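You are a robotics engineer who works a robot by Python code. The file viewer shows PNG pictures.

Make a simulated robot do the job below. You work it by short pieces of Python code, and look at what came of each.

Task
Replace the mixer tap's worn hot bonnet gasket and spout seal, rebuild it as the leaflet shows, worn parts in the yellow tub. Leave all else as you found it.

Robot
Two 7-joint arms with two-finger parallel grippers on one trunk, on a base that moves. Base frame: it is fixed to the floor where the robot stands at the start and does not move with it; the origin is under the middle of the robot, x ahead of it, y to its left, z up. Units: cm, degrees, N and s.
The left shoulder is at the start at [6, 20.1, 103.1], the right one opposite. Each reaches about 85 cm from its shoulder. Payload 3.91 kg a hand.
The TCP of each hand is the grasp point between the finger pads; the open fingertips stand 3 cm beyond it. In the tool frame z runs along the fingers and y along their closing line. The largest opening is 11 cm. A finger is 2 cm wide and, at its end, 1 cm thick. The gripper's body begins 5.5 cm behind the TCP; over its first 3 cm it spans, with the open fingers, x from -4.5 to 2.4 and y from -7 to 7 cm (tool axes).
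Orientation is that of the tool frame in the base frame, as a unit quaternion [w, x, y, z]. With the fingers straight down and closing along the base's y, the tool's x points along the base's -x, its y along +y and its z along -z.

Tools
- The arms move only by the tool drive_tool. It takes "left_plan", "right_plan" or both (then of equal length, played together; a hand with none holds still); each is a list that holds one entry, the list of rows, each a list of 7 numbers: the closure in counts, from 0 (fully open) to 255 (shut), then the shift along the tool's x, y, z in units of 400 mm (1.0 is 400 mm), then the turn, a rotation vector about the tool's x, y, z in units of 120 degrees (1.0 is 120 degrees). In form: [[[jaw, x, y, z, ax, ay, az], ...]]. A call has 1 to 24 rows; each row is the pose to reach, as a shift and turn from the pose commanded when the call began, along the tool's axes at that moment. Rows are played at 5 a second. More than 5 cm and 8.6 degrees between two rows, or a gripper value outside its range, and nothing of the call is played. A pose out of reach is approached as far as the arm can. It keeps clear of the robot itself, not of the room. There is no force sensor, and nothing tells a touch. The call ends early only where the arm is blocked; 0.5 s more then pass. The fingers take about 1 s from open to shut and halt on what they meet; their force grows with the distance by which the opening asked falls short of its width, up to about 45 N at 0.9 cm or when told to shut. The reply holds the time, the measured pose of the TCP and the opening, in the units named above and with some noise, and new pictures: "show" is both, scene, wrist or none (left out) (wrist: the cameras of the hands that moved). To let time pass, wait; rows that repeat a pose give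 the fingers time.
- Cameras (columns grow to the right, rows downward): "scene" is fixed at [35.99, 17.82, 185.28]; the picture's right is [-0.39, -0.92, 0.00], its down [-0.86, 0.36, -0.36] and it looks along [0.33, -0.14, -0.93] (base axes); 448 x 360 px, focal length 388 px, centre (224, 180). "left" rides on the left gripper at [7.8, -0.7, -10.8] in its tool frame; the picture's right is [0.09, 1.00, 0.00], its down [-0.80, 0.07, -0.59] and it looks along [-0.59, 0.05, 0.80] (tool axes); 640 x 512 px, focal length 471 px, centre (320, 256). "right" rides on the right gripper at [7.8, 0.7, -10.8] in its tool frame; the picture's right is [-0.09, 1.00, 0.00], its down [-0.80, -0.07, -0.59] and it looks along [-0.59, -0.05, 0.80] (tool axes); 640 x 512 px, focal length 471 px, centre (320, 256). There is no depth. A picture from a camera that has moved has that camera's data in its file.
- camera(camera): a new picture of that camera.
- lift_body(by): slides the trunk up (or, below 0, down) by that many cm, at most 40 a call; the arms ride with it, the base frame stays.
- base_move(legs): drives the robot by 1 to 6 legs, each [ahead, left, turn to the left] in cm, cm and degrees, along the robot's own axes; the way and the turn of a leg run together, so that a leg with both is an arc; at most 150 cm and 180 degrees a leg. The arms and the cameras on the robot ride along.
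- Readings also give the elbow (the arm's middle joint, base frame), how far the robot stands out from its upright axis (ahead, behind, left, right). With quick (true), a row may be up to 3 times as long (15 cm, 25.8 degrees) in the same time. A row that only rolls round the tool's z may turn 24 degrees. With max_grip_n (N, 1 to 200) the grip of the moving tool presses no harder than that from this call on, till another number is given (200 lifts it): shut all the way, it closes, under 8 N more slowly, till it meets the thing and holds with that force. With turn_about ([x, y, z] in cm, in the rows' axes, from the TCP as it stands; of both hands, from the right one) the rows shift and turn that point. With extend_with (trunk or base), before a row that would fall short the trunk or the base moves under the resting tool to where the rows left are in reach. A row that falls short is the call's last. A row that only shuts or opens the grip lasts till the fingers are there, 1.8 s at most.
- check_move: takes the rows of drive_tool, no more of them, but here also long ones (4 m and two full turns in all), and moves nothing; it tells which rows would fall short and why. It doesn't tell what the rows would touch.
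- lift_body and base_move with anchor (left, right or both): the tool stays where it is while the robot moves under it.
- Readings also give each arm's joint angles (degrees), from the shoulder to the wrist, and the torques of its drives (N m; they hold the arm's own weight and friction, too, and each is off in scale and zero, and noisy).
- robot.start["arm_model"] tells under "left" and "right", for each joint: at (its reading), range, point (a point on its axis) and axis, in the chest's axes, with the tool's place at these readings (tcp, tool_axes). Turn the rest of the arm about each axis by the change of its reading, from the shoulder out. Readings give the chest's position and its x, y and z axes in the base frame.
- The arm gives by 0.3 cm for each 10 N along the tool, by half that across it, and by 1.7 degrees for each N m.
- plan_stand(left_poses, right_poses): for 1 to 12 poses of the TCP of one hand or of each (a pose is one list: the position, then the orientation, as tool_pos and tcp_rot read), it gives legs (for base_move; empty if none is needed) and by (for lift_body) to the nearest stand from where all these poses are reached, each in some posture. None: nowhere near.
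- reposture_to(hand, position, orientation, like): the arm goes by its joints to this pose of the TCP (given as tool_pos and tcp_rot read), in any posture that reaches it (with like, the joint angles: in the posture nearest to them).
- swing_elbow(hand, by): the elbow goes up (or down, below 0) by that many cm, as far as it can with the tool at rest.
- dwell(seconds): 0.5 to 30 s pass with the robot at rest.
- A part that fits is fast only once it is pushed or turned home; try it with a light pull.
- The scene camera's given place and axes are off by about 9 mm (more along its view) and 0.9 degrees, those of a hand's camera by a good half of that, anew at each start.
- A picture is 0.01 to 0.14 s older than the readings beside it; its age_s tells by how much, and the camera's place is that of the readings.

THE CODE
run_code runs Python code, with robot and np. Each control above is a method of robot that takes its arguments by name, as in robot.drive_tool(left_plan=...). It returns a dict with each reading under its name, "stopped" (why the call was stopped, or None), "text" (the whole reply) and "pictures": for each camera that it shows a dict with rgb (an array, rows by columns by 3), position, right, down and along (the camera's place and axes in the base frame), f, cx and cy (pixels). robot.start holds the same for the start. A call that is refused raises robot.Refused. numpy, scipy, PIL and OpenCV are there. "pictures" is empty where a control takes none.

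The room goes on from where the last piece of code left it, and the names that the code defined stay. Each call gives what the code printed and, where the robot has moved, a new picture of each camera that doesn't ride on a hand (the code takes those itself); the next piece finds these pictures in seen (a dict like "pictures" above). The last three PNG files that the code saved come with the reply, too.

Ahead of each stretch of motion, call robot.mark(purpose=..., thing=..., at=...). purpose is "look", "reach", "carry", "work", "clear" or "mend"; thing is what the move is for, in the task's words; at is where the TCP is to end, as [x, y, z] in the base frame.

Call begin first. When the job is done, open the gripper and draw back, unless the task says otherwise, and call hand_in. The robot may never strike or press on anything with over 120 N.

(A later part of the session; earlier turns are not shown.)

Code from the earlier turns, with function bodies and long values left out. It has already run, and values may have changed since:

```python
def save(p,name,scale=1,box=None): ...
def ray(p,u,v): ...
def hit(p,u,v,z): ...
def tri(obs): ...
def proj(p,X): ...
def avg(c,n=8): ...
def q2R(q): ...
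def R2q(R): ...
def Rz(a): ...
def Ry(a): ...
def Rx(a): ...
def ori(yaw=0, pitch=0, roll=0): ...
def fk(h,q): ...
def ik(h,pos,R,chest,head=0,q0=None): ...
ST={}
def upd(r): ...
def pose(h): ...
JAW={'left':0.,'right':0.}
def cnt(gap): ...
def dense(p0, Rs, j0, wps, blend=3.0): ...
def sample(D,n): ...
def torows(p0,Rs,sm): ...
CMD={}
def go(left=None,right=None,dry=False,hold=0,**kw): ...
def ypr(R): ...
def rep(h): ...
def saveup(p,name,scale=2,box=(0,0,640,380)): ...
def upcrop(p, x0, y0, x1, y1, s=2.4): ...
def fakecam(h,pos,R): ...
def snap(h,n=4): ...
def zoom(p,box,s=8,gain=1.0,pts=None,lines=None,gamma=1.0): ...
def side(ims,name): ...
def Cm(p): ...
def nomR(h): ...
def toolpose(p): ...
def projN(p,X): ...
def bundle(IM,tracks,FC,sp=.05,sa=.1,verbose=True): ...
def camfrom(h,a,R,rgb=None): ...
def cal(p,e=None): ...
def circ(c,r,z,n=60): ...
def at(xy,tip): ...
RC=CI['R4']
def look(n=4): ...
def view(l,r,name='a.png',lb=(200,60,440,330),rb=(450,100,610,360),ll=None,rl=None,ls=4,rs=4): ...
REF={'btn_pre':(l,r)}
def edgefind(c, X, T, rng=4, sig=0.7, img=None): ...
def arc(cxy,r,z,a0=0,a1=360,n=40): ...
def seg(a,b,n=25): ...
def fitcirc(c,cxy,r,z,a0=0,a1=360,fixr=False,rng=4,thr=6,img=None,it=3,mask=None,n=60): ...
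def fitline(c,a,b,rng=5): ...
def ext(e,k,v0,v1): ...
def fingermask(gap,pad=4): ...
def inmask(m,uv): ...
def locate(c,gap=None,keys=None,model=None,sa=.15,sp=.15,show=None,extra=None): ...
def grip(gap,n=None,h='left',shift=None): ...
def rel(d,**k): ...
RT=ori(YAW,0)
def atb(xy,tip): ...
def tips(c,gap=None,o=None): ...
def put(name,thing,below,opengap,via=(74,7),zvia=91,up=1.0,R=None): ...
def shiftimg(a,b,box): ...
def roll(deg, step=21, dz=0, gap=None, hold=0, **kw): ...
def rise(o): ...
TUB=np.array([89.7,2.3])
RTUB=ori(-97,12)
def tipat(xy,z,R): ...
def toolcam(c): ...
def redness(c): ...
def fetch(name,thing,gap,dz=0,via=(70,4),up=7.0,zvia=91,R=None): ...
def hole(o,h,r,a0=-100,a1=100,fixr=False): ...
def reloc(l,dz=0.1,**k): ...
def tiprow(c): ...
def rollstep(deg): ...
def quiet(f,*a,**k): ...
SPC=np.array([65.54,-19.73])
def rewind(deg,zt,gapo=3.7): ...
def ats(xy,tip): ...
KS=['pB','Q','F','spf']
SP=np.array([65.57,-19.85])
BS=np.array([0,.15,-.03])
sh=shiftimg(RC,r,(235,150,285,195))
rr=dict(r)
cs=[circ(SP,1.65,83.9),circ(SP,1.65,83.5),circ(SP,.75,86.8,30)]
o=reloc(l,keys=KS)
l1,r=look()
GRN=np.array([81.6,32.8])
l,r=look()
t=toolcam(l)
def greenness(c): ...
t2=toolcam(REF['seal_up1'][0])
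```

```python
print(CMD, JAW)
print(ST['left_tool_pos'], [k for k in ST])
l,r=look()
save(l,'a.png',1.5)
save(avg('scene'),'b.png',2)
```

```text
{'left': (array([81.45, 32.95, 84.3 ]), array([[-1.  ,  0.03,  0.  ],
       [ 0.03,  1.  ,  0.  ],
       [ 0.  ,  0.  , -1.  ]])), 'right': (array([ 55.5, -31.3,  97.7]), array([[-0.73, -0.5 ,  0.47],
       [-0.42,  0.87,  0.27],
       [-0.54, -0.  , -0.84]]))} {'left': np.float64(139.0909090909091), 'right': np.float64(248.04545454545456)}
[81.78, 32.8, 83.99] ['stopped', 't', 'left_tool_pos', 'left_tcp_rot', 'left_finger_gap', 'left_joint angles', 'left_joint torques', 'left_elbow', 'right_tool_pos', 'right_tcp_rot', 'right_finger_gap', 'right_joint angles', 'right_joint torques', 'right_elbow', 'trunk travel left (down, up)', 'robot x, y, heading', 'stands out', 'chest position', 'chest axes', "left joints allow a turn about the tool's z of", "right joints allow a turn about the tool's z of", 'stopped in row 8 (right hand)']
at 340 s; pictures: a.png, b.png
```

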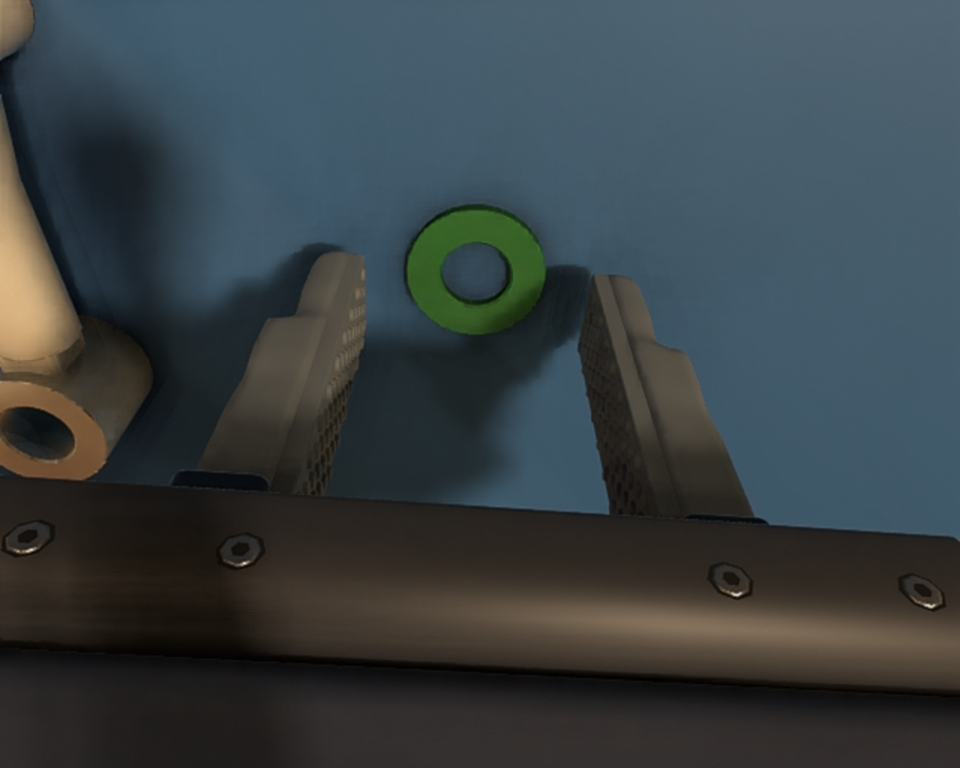

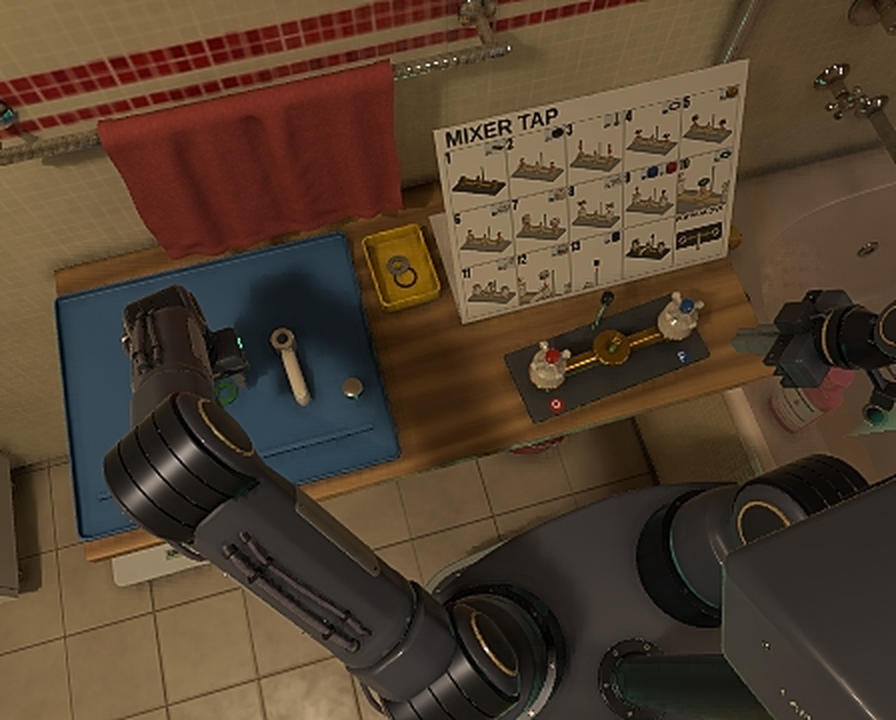

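```python
robot.mark(purpose='reach',thing='new spout seal',at=[81.45,32.95,82.7])
go([rel([0,0,-1.58],v=1.0)])
l,r=look();REF['grn_pre']=l
tc=toolcam(l);g=greenness(l)
for z in(0.1,0.2,0.3,0.4):
    print(z,fitcirc(tc,(0,0),1.69,z,20,160,rng=5,img=g),fitcirc(tc,(0,0),.83,z,100,260,rng=5,img=g))
zoom(l,(220,110,420,260),5,1.5).save('a.png')
```

```text
left t 340.6 pos [81.67 32.77 82.42] ypr [-1.95 -0.11 -0.12] gap 4.88 err [ 0.22 -0.18 -0.3 ] q [ 14.  45.  -5.  83. -21.  48.  -5.] tq [-6.77, -12.88, 2.91, -4.41, -0.05, 0.07, 0.03]
0.1 (array([ 0.16, -0.01,  1.73]), 0.11, 60) (array([0.14, 0.  , 0.86]), 0.07, 60)
0.2 (array([ 0.11, -0.01,  1.71]), 0.11, 60) (array([ 0.08, -0.  ,  0.86]), 0.07, 60)
0.3 (array([ 0.05, -0.02,  1.7 ]), 0.11, 60) (array([ 0.02, -0.01,  0.85]), 0.07, 60)
0.4 (array([-0.01, -0.02,  1.69]), 0.11, 60) (array([-0.04, -0.01,  0.85]), 0.07, 60)
at 341 s; pictures: scene, a.png
```

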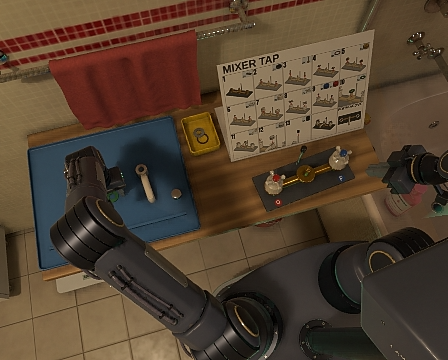

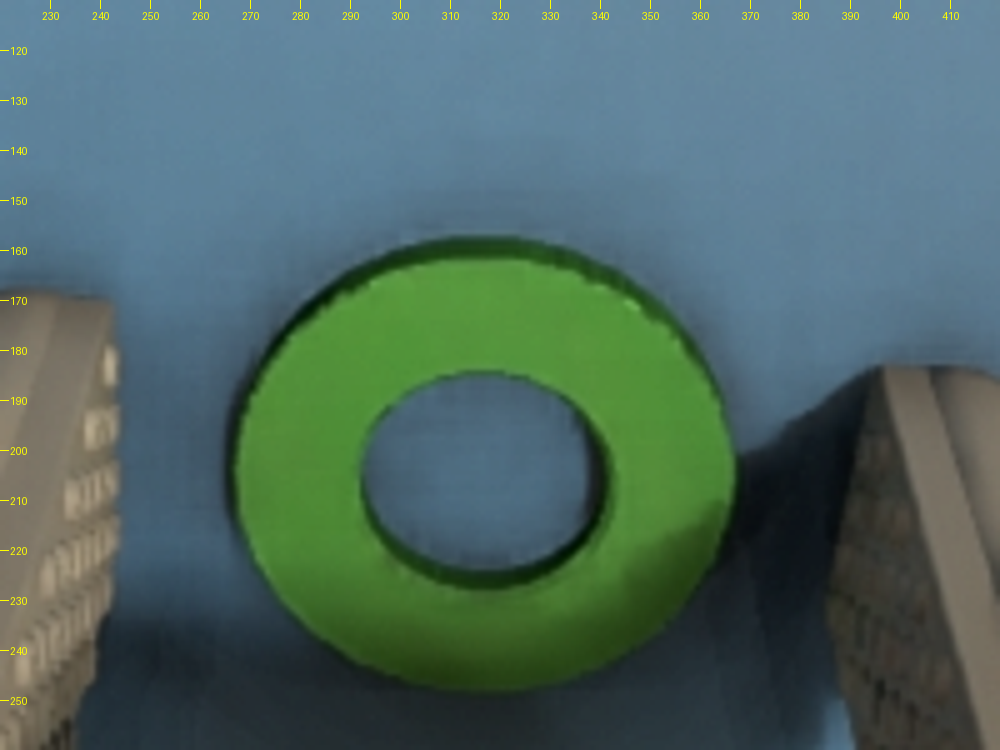

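```python
grip(0,14)
l,r=look();REF['grn_g']=l
tc=toolcam(l);g=greenness(l)
for z in(0.2,0.3,0.4):
    print(z,fitcirc(tc,(0,0),1.69,z,130,230,rng=5,img=g),fitcirc(tc,(0,0),.84,z,100,260,rng=5,img=g))
side([zoom(l,(220,110,420,260),4,1.5),zoom(REF['seal_g'],(220,110,420,260),4,1.5)],'a.png')
```

```text
left t 342.3 pos [81.66 32.77 82.43] ypr [-1.83 -0.22 -0.46] gap 3.3 err [ 0.21 -0.18 -0.29] q [ 14.  45.  -5.  83. -21.  48.  -5.] tq [-6.04, -14.08, 2.84, -4.76, 0.03, 0.09, 0.02]
0.2 (array([0.1 , 0.01, 1.71]), 0.12, 60) (array([0.07, 0.  , 0.86]), 0.07, 60)
0.3 (array([0.04, 0.  , 1.7 ]), 0.12, 60) (array([ 0.01, -0.  ,  0.85]), 0.07, 60)
0.4 (array([-0.02,  0.  ,  1.69]), 0.12, 60) (array([-0.05, -0.01,  0.84]), 0.07, 60)
Traceback (most recent call last):
  File "code113", line 6, in <module>
    side([zoom(l,(220,110,420,260),4,1.5),zoom(REF['seal_g'],(220,110,420,260),4,1.5)],'a.png')
                                          ~~~~^^^^^^^^^^^^^^^^^^^^^^^^^^^^^^^^^^^^^^^
  File "code16", line 5, in zoom
    a=np.clip(255*(np.clip(p['rgb'].astype(float)*gain/255,0,1))**gamma,0,255).astype(np.uint8)
                           ~^^^^^^^
TypeError: tuple indices must be integers or slices, not str
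at 342 s; pictures: scene
```

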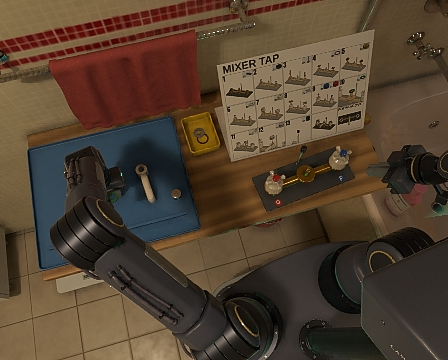

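```python
print({k:type(v).__name__ for k,v in REF.items() if k.startswith(('seal','spout','cap'))})
side([zoom(l,(220,110,420,260),4,1.5),zoom(REF['seal_g'][0],(220,110,420,260),4,1.5)],'a.png')
for k in ['seal_pre','seal_g','seal_up1','spout_g']:
    c=REF[k][0];print(k,c['tp'],c['meas'][0] if 'meas' in c else None)
print(BS,SP,SPC)
```

```text
{'cap_hov': 'tuple', 'cap_pre': 'tuple', 'cap_t1': 'tuple', 'cap_t2': 'tuple', 'cap_t3': 'tuple', 'cap_t4': 'tuple', 'cap_up': 'tuple', 'cap_put': 'tuple', 'cap_put0': 'tuple', 'spout_pre': 'tuple', 'spout_g': 'tuple', 'spout_up1': 'tuple', 'spout_put0': 'tuple', 'spout_put': 'tuple', 'seal_pre': 'tuple', 'seal_g': 'tuple', 'seal_up1': 'tuple'}
seal_pre [ 65.65 -19.69  86.88] None
seal_g [ 65.6  -19.87  86.6 ] None
seal_up1 [ 65.6  -19.89  87.9 ] None
spout_g [ 65.56 -19.87  87.77] None
[ 0.    0.15 -0.03] [ 65.57 -19.85] [ 65.54 -19.73]
at 342 s; pictures: a.png
```

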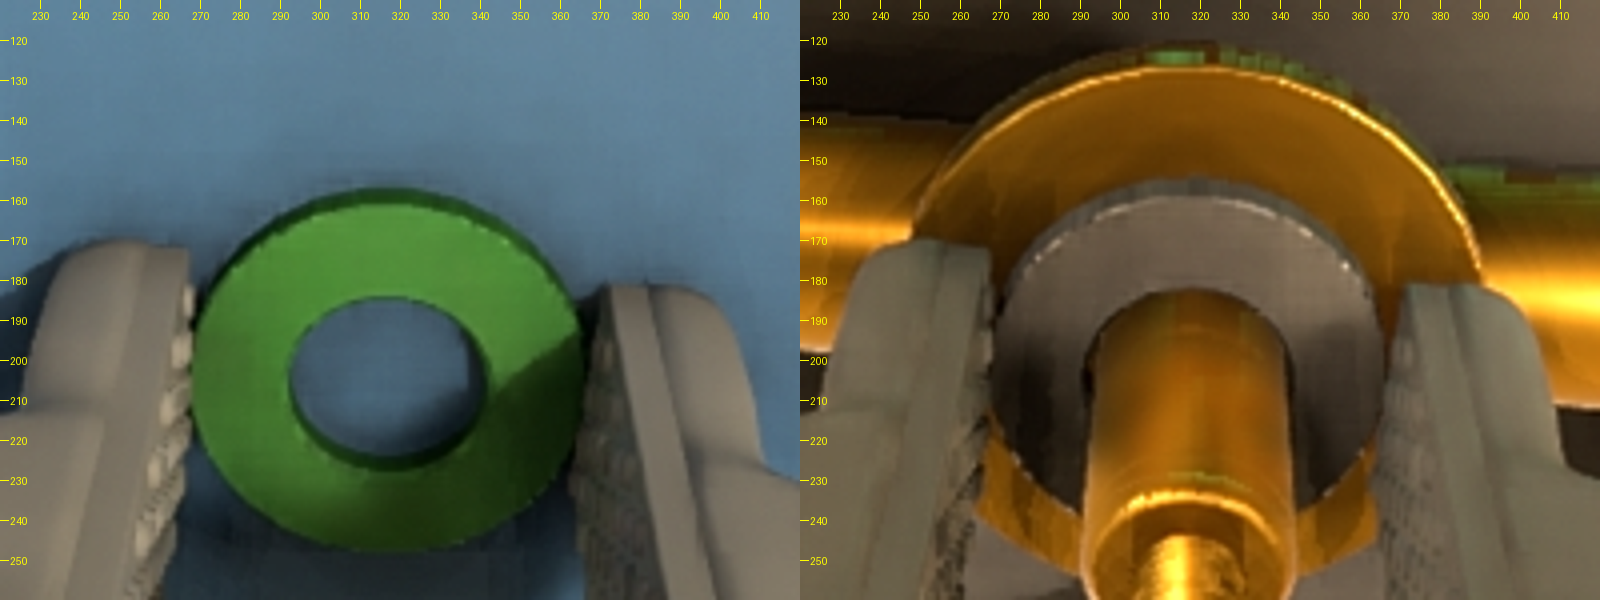

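```python
robot.mark(purpose='carry',thing='new spout seal',at=at(SP,83.6))
go([rel([0,0,5],v=3,b=2.5),dict(p=at((74,14),92.0),b=7),dict(p=at((67,-6),92.6),b=5),dict(p=ats(SP,92.2),R=RT,b=2.2,v=3.6),dict(p=ats(SP,89.5),v=2,b=0),dict(p=ats(SP,88.25),v=1.0)])
l,r=look();o=reloc(l,keys=KS);REF['grn_over']=(o,r)
g=greenness(o);tc=toolcam(l)
print(fitcirc(tc,(0,0),.84,.35,100,260,rng=5,img=g))
view(o,r,'a.png',lb=(220,60,420,300),rb=(350,90,450,210),ls=4,rs=8,ll=[projN(o,arc(SP,.75,86.8)[0]),projN(o,arc(SP,.36,87.85,n=20)[0]),projN(o,arc(SP,2.6,83.5)[0])])
```

```text
left t 347.2 pos [ 65.59 -19.64  91.13] ypr [-1.83 -0.11 -0.  ] gap 3.3 err [ 0.02  0.06 -0.09] q [-49.  57.   4.  82. -18.  59.  62.] tq [-3.97, -13.22, 2.96, -5.78, -0.03, 0.09, -0.03]
loc [ 65.66 -19.74  91.35] d [ 0.09 -0.08  0.2   0.21  0.28  0.2 ] inl 79 of 92 sd [0.02 0.02 0.01]
(array([-0.06, -0.01,  0.8 ]), 0.36, 53)
at 347 s; pictures: scene, a.png
```

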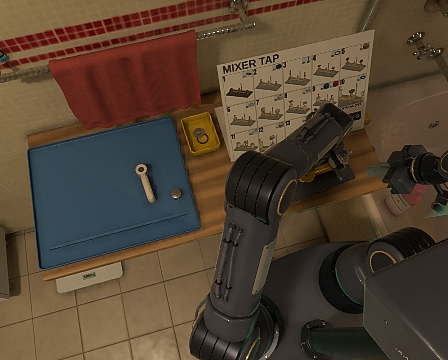

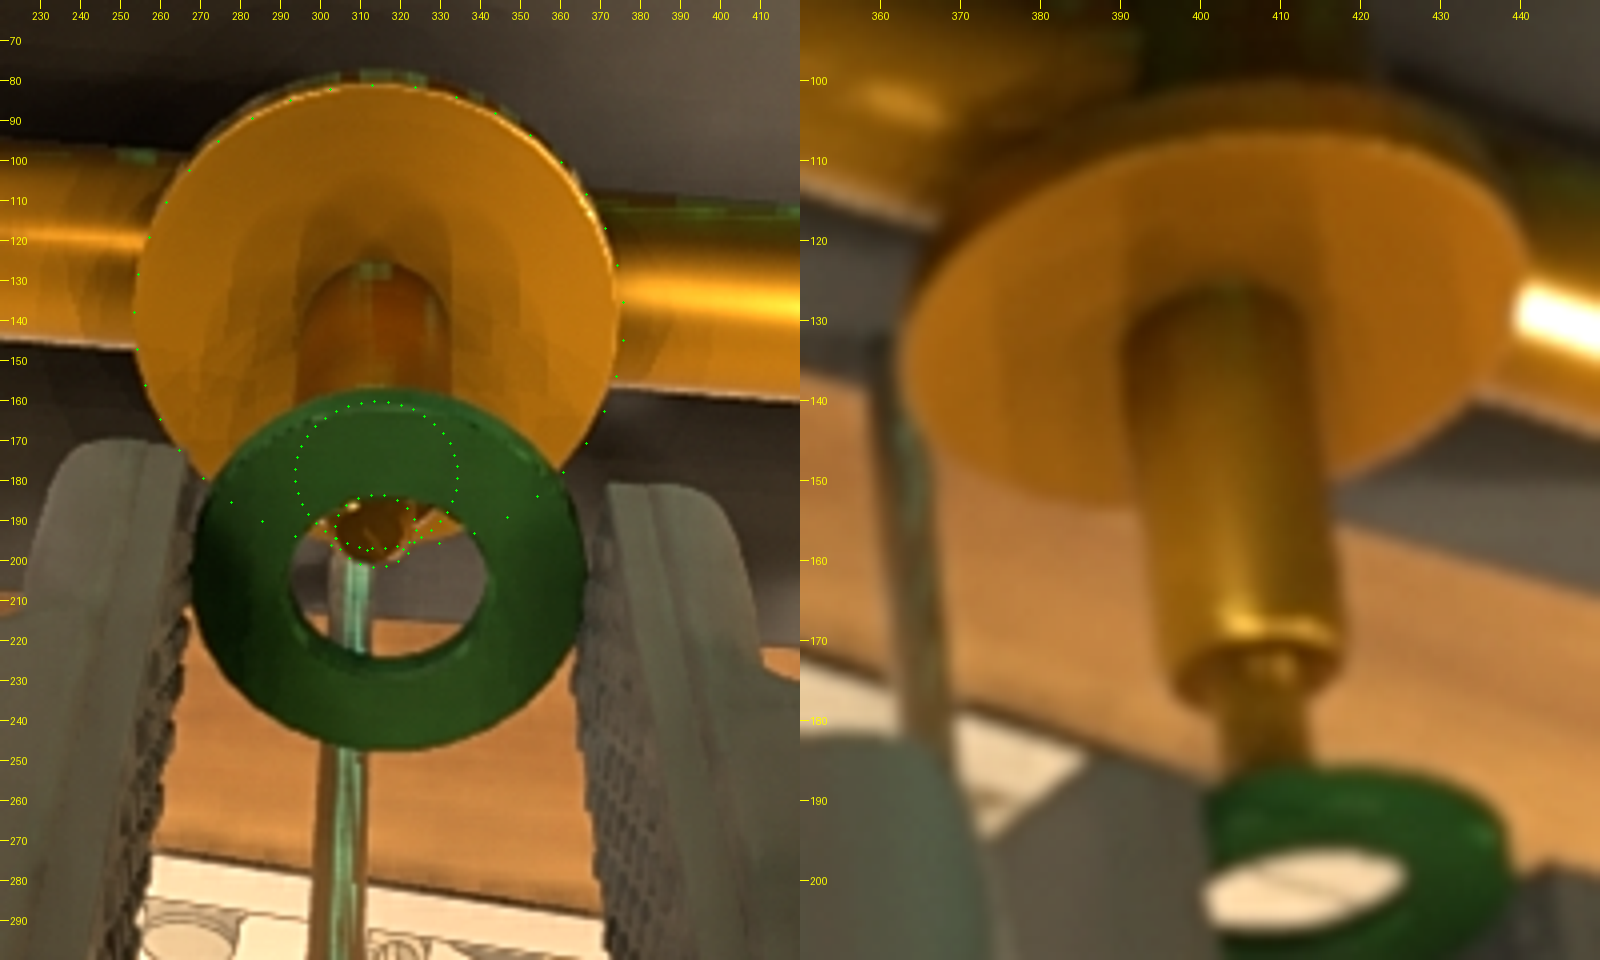

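```python
go([rel([-0.06,-0.11,-1.3],v=.6)])
l,r=look();o=reloc(l,keys=KS);REF['grn_over2']=(o,r)
view(o,r,'a.png',lb=(260,130,380,260),rb=(350,110,450,230),ls=8,rs=8,ll=[projN(o,arc(SP,.75,86.8)[0]),projN(o,arc(SP,.36,87.85,n=20)[0]),projN(o,arc(SP,2.6,83.5)[0])])
```

```text
left t 348.3 pos [ 65.45 -19.83  89.79] ypr [-1.83 -0.11 -0.  ] gap 3.3 err [-0.06 -0.02 -0.13] q [-49.  58.   4.  82. -18.  57.  62.] tq [-4.82, -13.74, 2.85, -5.63, -0.02, 0.06, 0.05]
loc [ 65.49 -19.82  89.96] d [0.05 0.04 0.05 0.01 0.22 0.05] inl 77 of 86 sd [0.01 0.01 0.01]
at 348 s; pictures: scene, a.png
```

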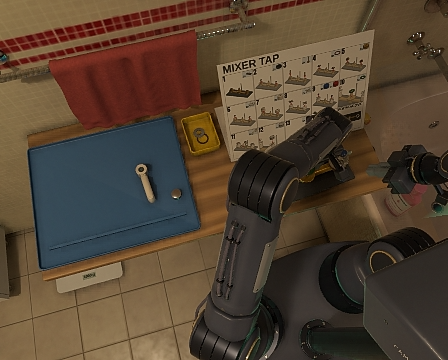

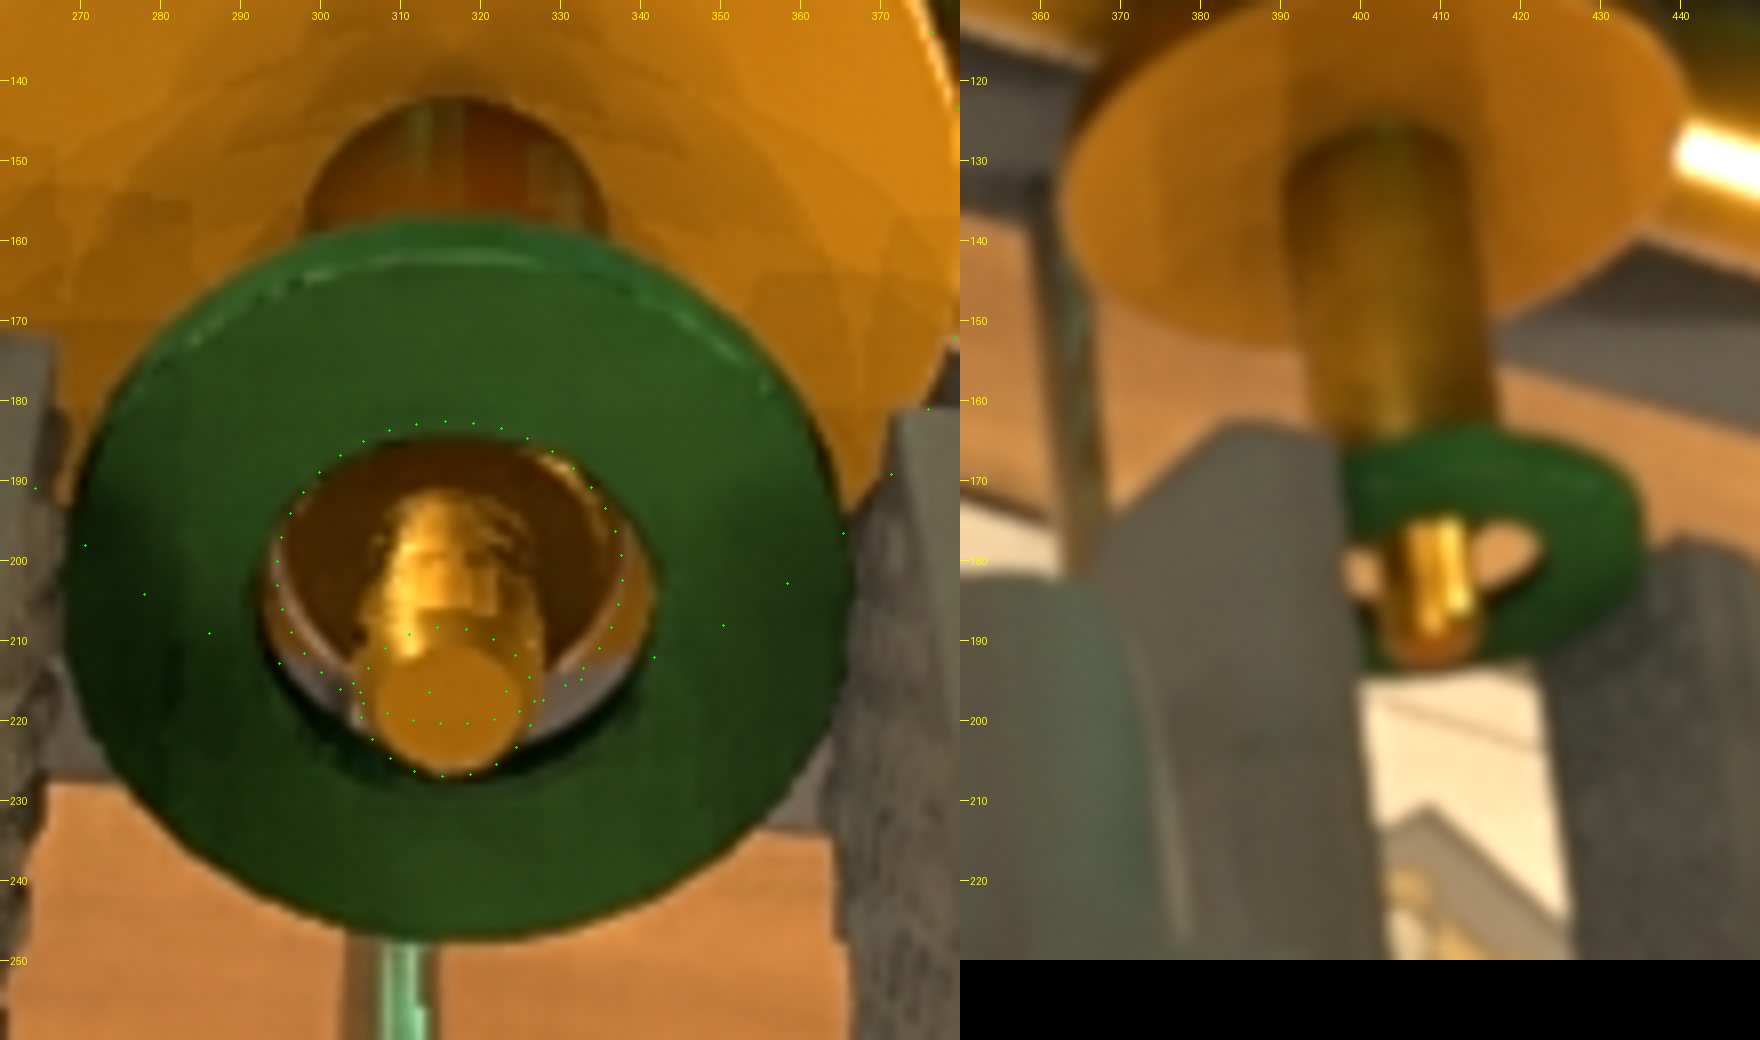

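```python
go([rel([0.03,-0.015,-0.8],v=.4)])
l,r=look();o=reloc(l,keys=KS);REF['grn_on']=(o,r)
print(shiftimg(REF['grn_over2'][0],o,(285,152,350,182)))
view(o,r,'a.png',lb=(260,130,380,260),rb=(350,110,450,230),ls=6,rs=6)
```

```text
left t 349.2 pos [ 65.56 -19.91  88.94] ypr [-1.83 -0.11 -0.  ] gap 3.3 err [ 0.02 -0.08 -0.18] q [-48.  59.   4.  82. -20.  56.  63.] tq [-4.98, -12.79, 3.57, -5.62, 0.17, -0.13, 0.04]
loc [ 65.55 -19.91  89.23] d [-0.   -0.02  0.2   0.14  0.27  0.13] inl 76 of 88 sd [0.01 0.01 0.01]
[0.45 0.17 0.91]
at 349 s; pictures: scene, a.png
```

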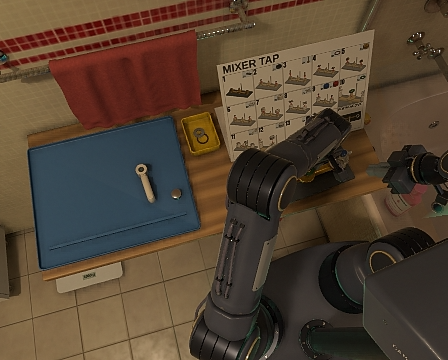

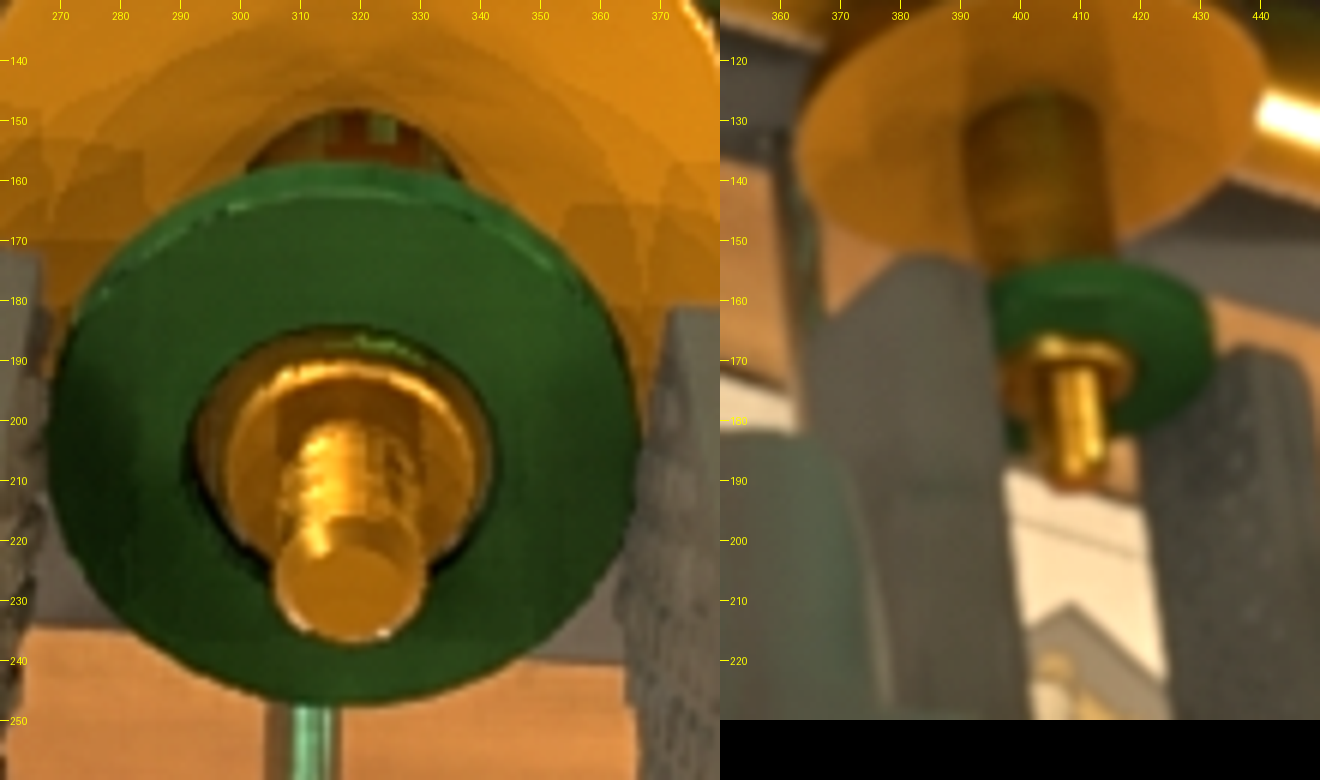

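```python
go([rel([0.0,0.05,-2.55],v=.6)])
l,r=look();o=reloc(l,keys=KS);REF['grn_dn']=(o,r)
print(shiftimg(REF['grn_over2'][0],o,(285,152,350,182)),CMD['left'][0])
a=REF['seal_g']
side([zoom(o,(230,110,410,260),4,1.5),zoom(a[0],(230,110,410,260),4,1.5)],'a.png')
side([zoom(r,(350,90,450,210),7,1.3),zoom(a[1],(350,90,450,210),7,1.3)],'b.png')
```

```text
left t 350.8 pos [ 65.61 -19.95  86.45] ypr [-1.83 -0.11 -0.  ] gap 3.3 err [ 0.07 -0.17 -0.12] q [-48.  62.   4.  83. -20.  53.  63.] tq [-5.52, -14.05, 3.19, -5.45, 0.11, 0.17, 0.03]
loc [ 65.49 -19.87  86.61] d [-0.04  0.03  0.14 -0.02  0.04 -0.12] inl 75 of 84 sd [0.01 0.01 0.01]
[ 8. -8. -1.] [ 65.54 -19.78  86.57]
at 351 s; pictures: scene, a.png, b.png
```

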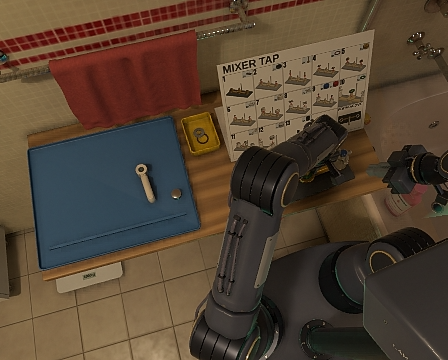

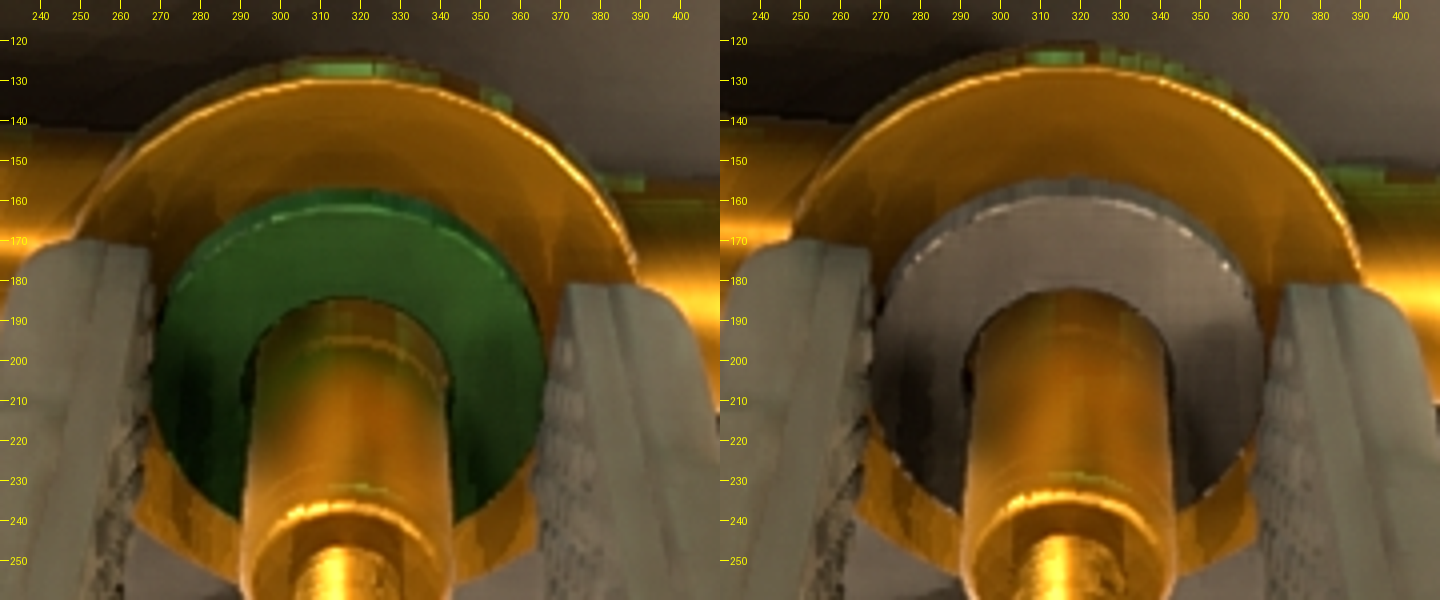

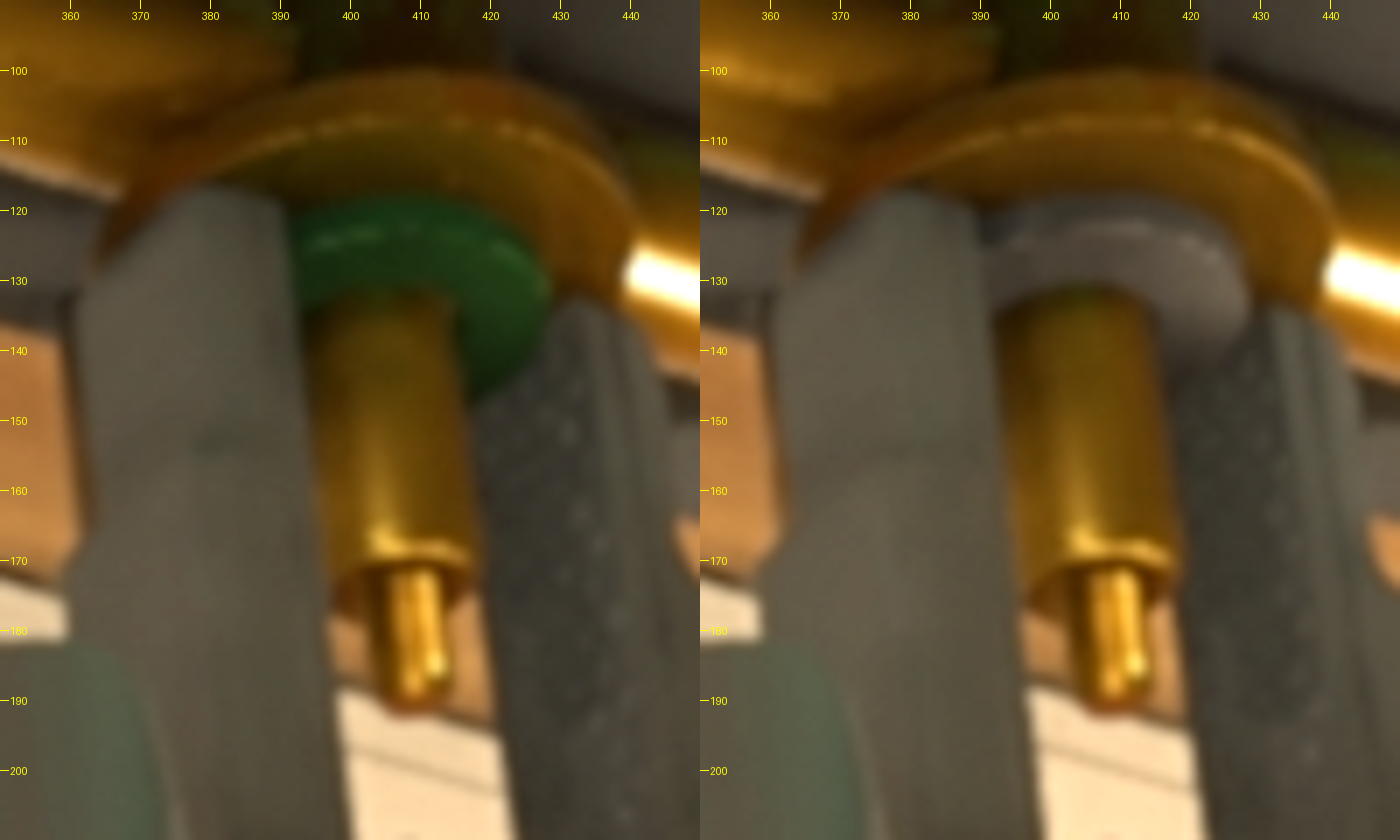

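```python
robot.mark(purpose='work',thing='new spout seal',at=at(SP,83.45))
go([rel([0,0,-0.18],v=.4)])
l,r=look();o=reloc(l,keys=KS)
robot.mark(purpose='clear',thing='new spout seal',at=at(SP,83.6))
grip(4.7)
l2,r2=look();o2=reloc(l2,keys=KS);REF['grn_seated']=(o2,r2)
a=REF['seal_pre']
side([zoom(o,(230,110,410,260),3,1.5),zoom(o2,(230,110,410,260),3,1.5),zoom(a[0],(230,110,410,260),3,1.5)],'a.png')
side([zoom(r,(350,90,450,170),6,1.3),zoom(r2,(350,90,450,170),6,1.3),zoom(a[1],(350,90,450,170),6,1.3)],'b.png')
```

```text
left t 351.5 pos [ 65.41 -19.9   86.15] ypr [-1.83 -0.11 -0.  ] gap 3.3 err [-0.13 -0.12 -0.24] q [-48.  62.   4.  83. -20.  53.  63.] tq [-4.34, -12.97, 2.99, -5.16, -0.04, 0.07, -0.02]
loc [ 65.51 -19.86  86.53] d [0.06 0.01 0.26 0.   0.04 0.05] inl 72 of 80 sd [0.01 0.01 0.01]
left t 352.3 pos [ 65.41 -19.94  86.12] ypr [-1.83 -0.11 -0.  ] gap 4.7 err [-0.13 -0.16 -0.27] q [-48.  62.   4.  83. -20.  53.  63.] tq [-4.47, -14.04, 3.06, -5.29, 0.04, 0.15, -0.04]
loc [ 65.51 -19.91  86.48] d [ 0.06 -0.    0.24  0.12  0.08  0.07] inl 73 of 83 sd [0.01 0.01 0.01]
at 352 s; pictures: scene, a.png, b.png
```

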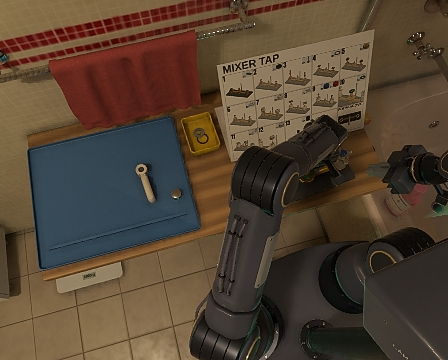

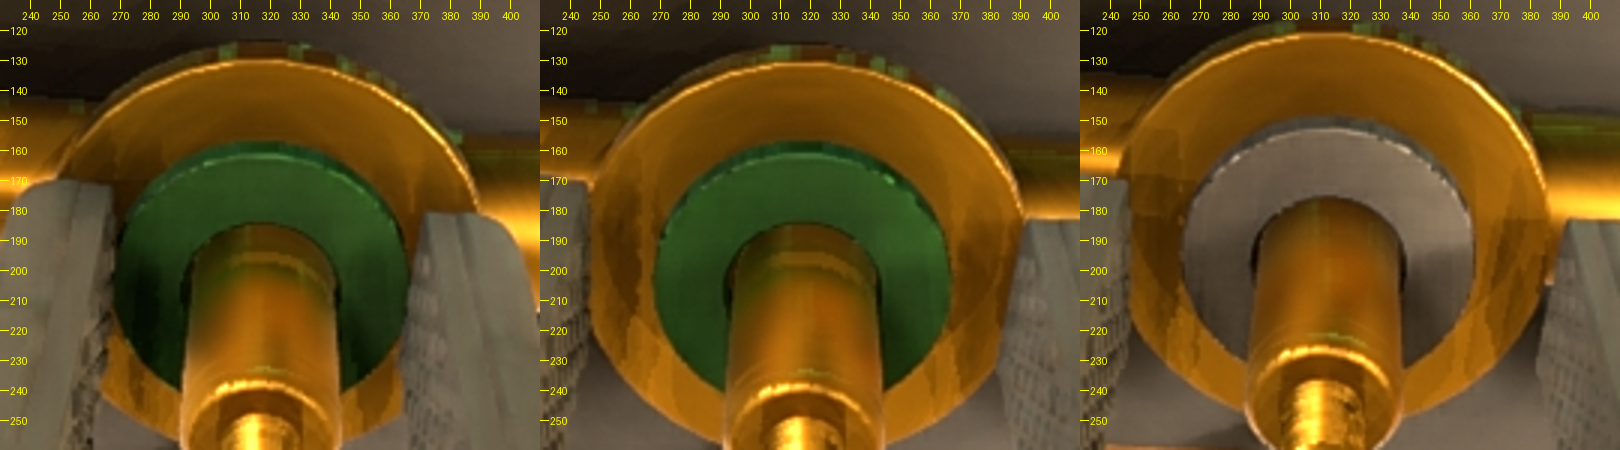

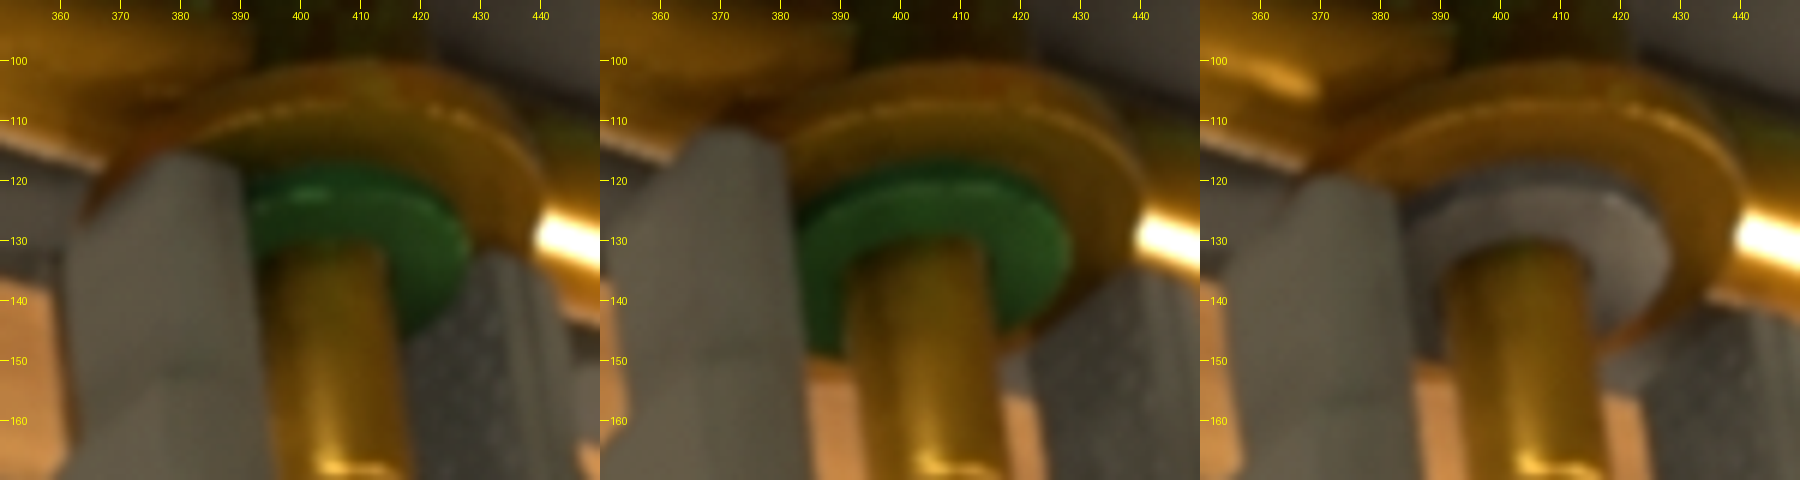

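```python
l,r=fetch('spout','spout',4.7,dz=0.0,via=(68,-2),up=9.0,zvia=92.5)
REF['spout_f']=(l,r)
for k in('spout_put0','spout_put'):
    print(k,shiftimg(REF[k][0],l,(275,190,360,260)),REF[k][0]['meas'][0],l['meas'][0])
side([zoom(l,(210,60,430,330),3,1.5),zoom(REF['spout_put0'][0],(210,60,430,330),3,1.5),zoom(REF['spout_put'][0],(210,60,430,330),3,1.5)],'a.png')
```

```text
left t 356.9 pos [85.14 22.37 83.27] ypr [-1.83 -0.11 -0.  ] gap 4.7 err [ 0.14 -0.13 -0.26] q [  3.  50.  -3.  79. -23.  52.   8.] tq [-7.19, -13.11, 3.16, -5.25, 0.0, 0.21, 0.02]
spout_put0 [6.86 1.55 0.93] [85.41 22.52 83.39] [85.21 22.4  83.3 ]
spout_put [ 3.63 -0.03  0.99] [85.31 22.42 83.26] [85.21 22.4  83.3 ]
at 357 s; pictures: scene, a.png
```

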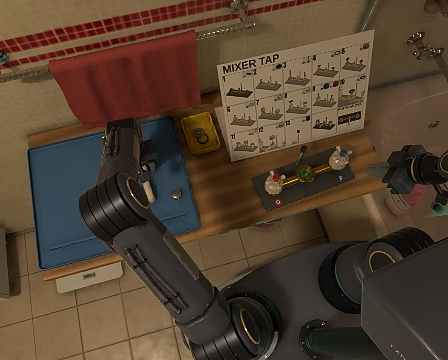

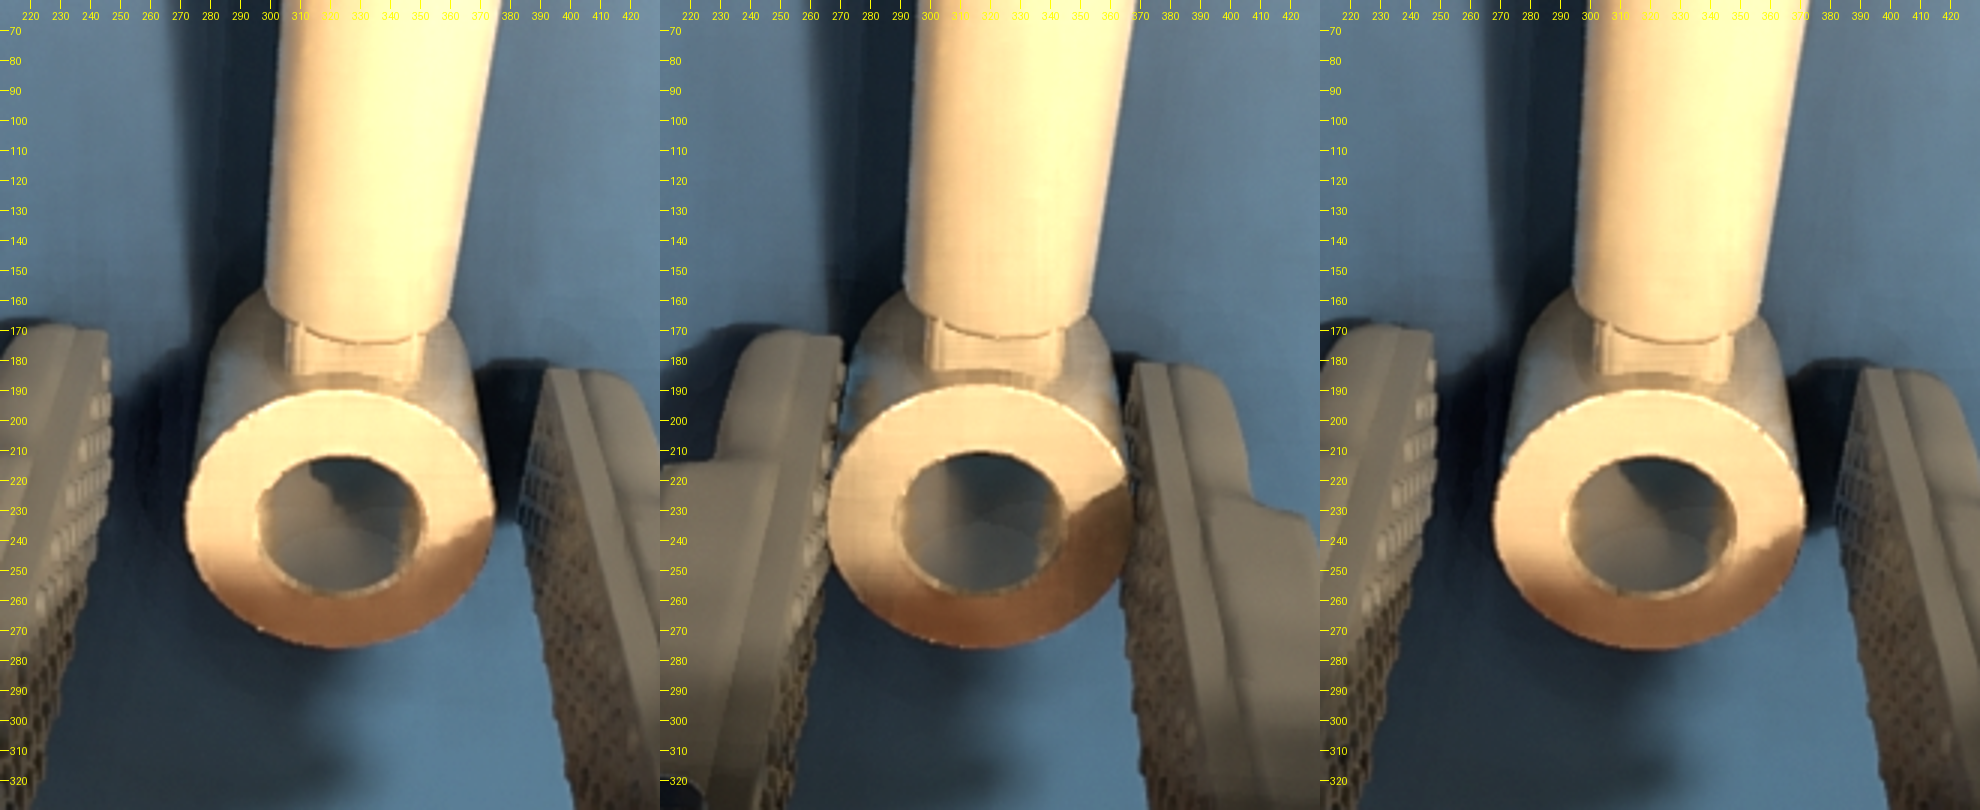

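```python
grip(0,45,shift=[0,.14,0])
l,r=look();REF['spout_f2']=(l,r)
for k in('spout_put0','spout_up1','spout_g'):
    print(k,shiftimg(REF[k][0],l,(275,190,360,260)),shiftimg(REF[k][0],l,(285,20,375,180)))
side([zoom(l,(210,0,430,330),3,1.2),zoom(REF['spout_put0'][0],(210,0,430,330),3,1.2),zoom(REF['spout_g'][0],(210,0,430,330),3,1.2)],'a.png')
```

```text
left t 358.2 pos [85.1  22.37 83.31] ypr [-1.83 -0.11 -0.12] gap 3.11 err [ 0.1  -0.27 -0.22] q [  3.  50.  -3.  79. -23.  52.   8.] tq [-6.44, -13.04, 2.93, -4.65, -0.07, 0.21, 0.0]
spout_put0 [-0.06 -1.    0.99] [ 1.86 -0.43  0.99]
spout_up1 [0.42 0.52 0.71] [4.31 1.24 0.77]
spout_g [0.43 1.03 0.57] [4.38 1.44 0.82]
at 358 s; pictures: scene, a.png
```

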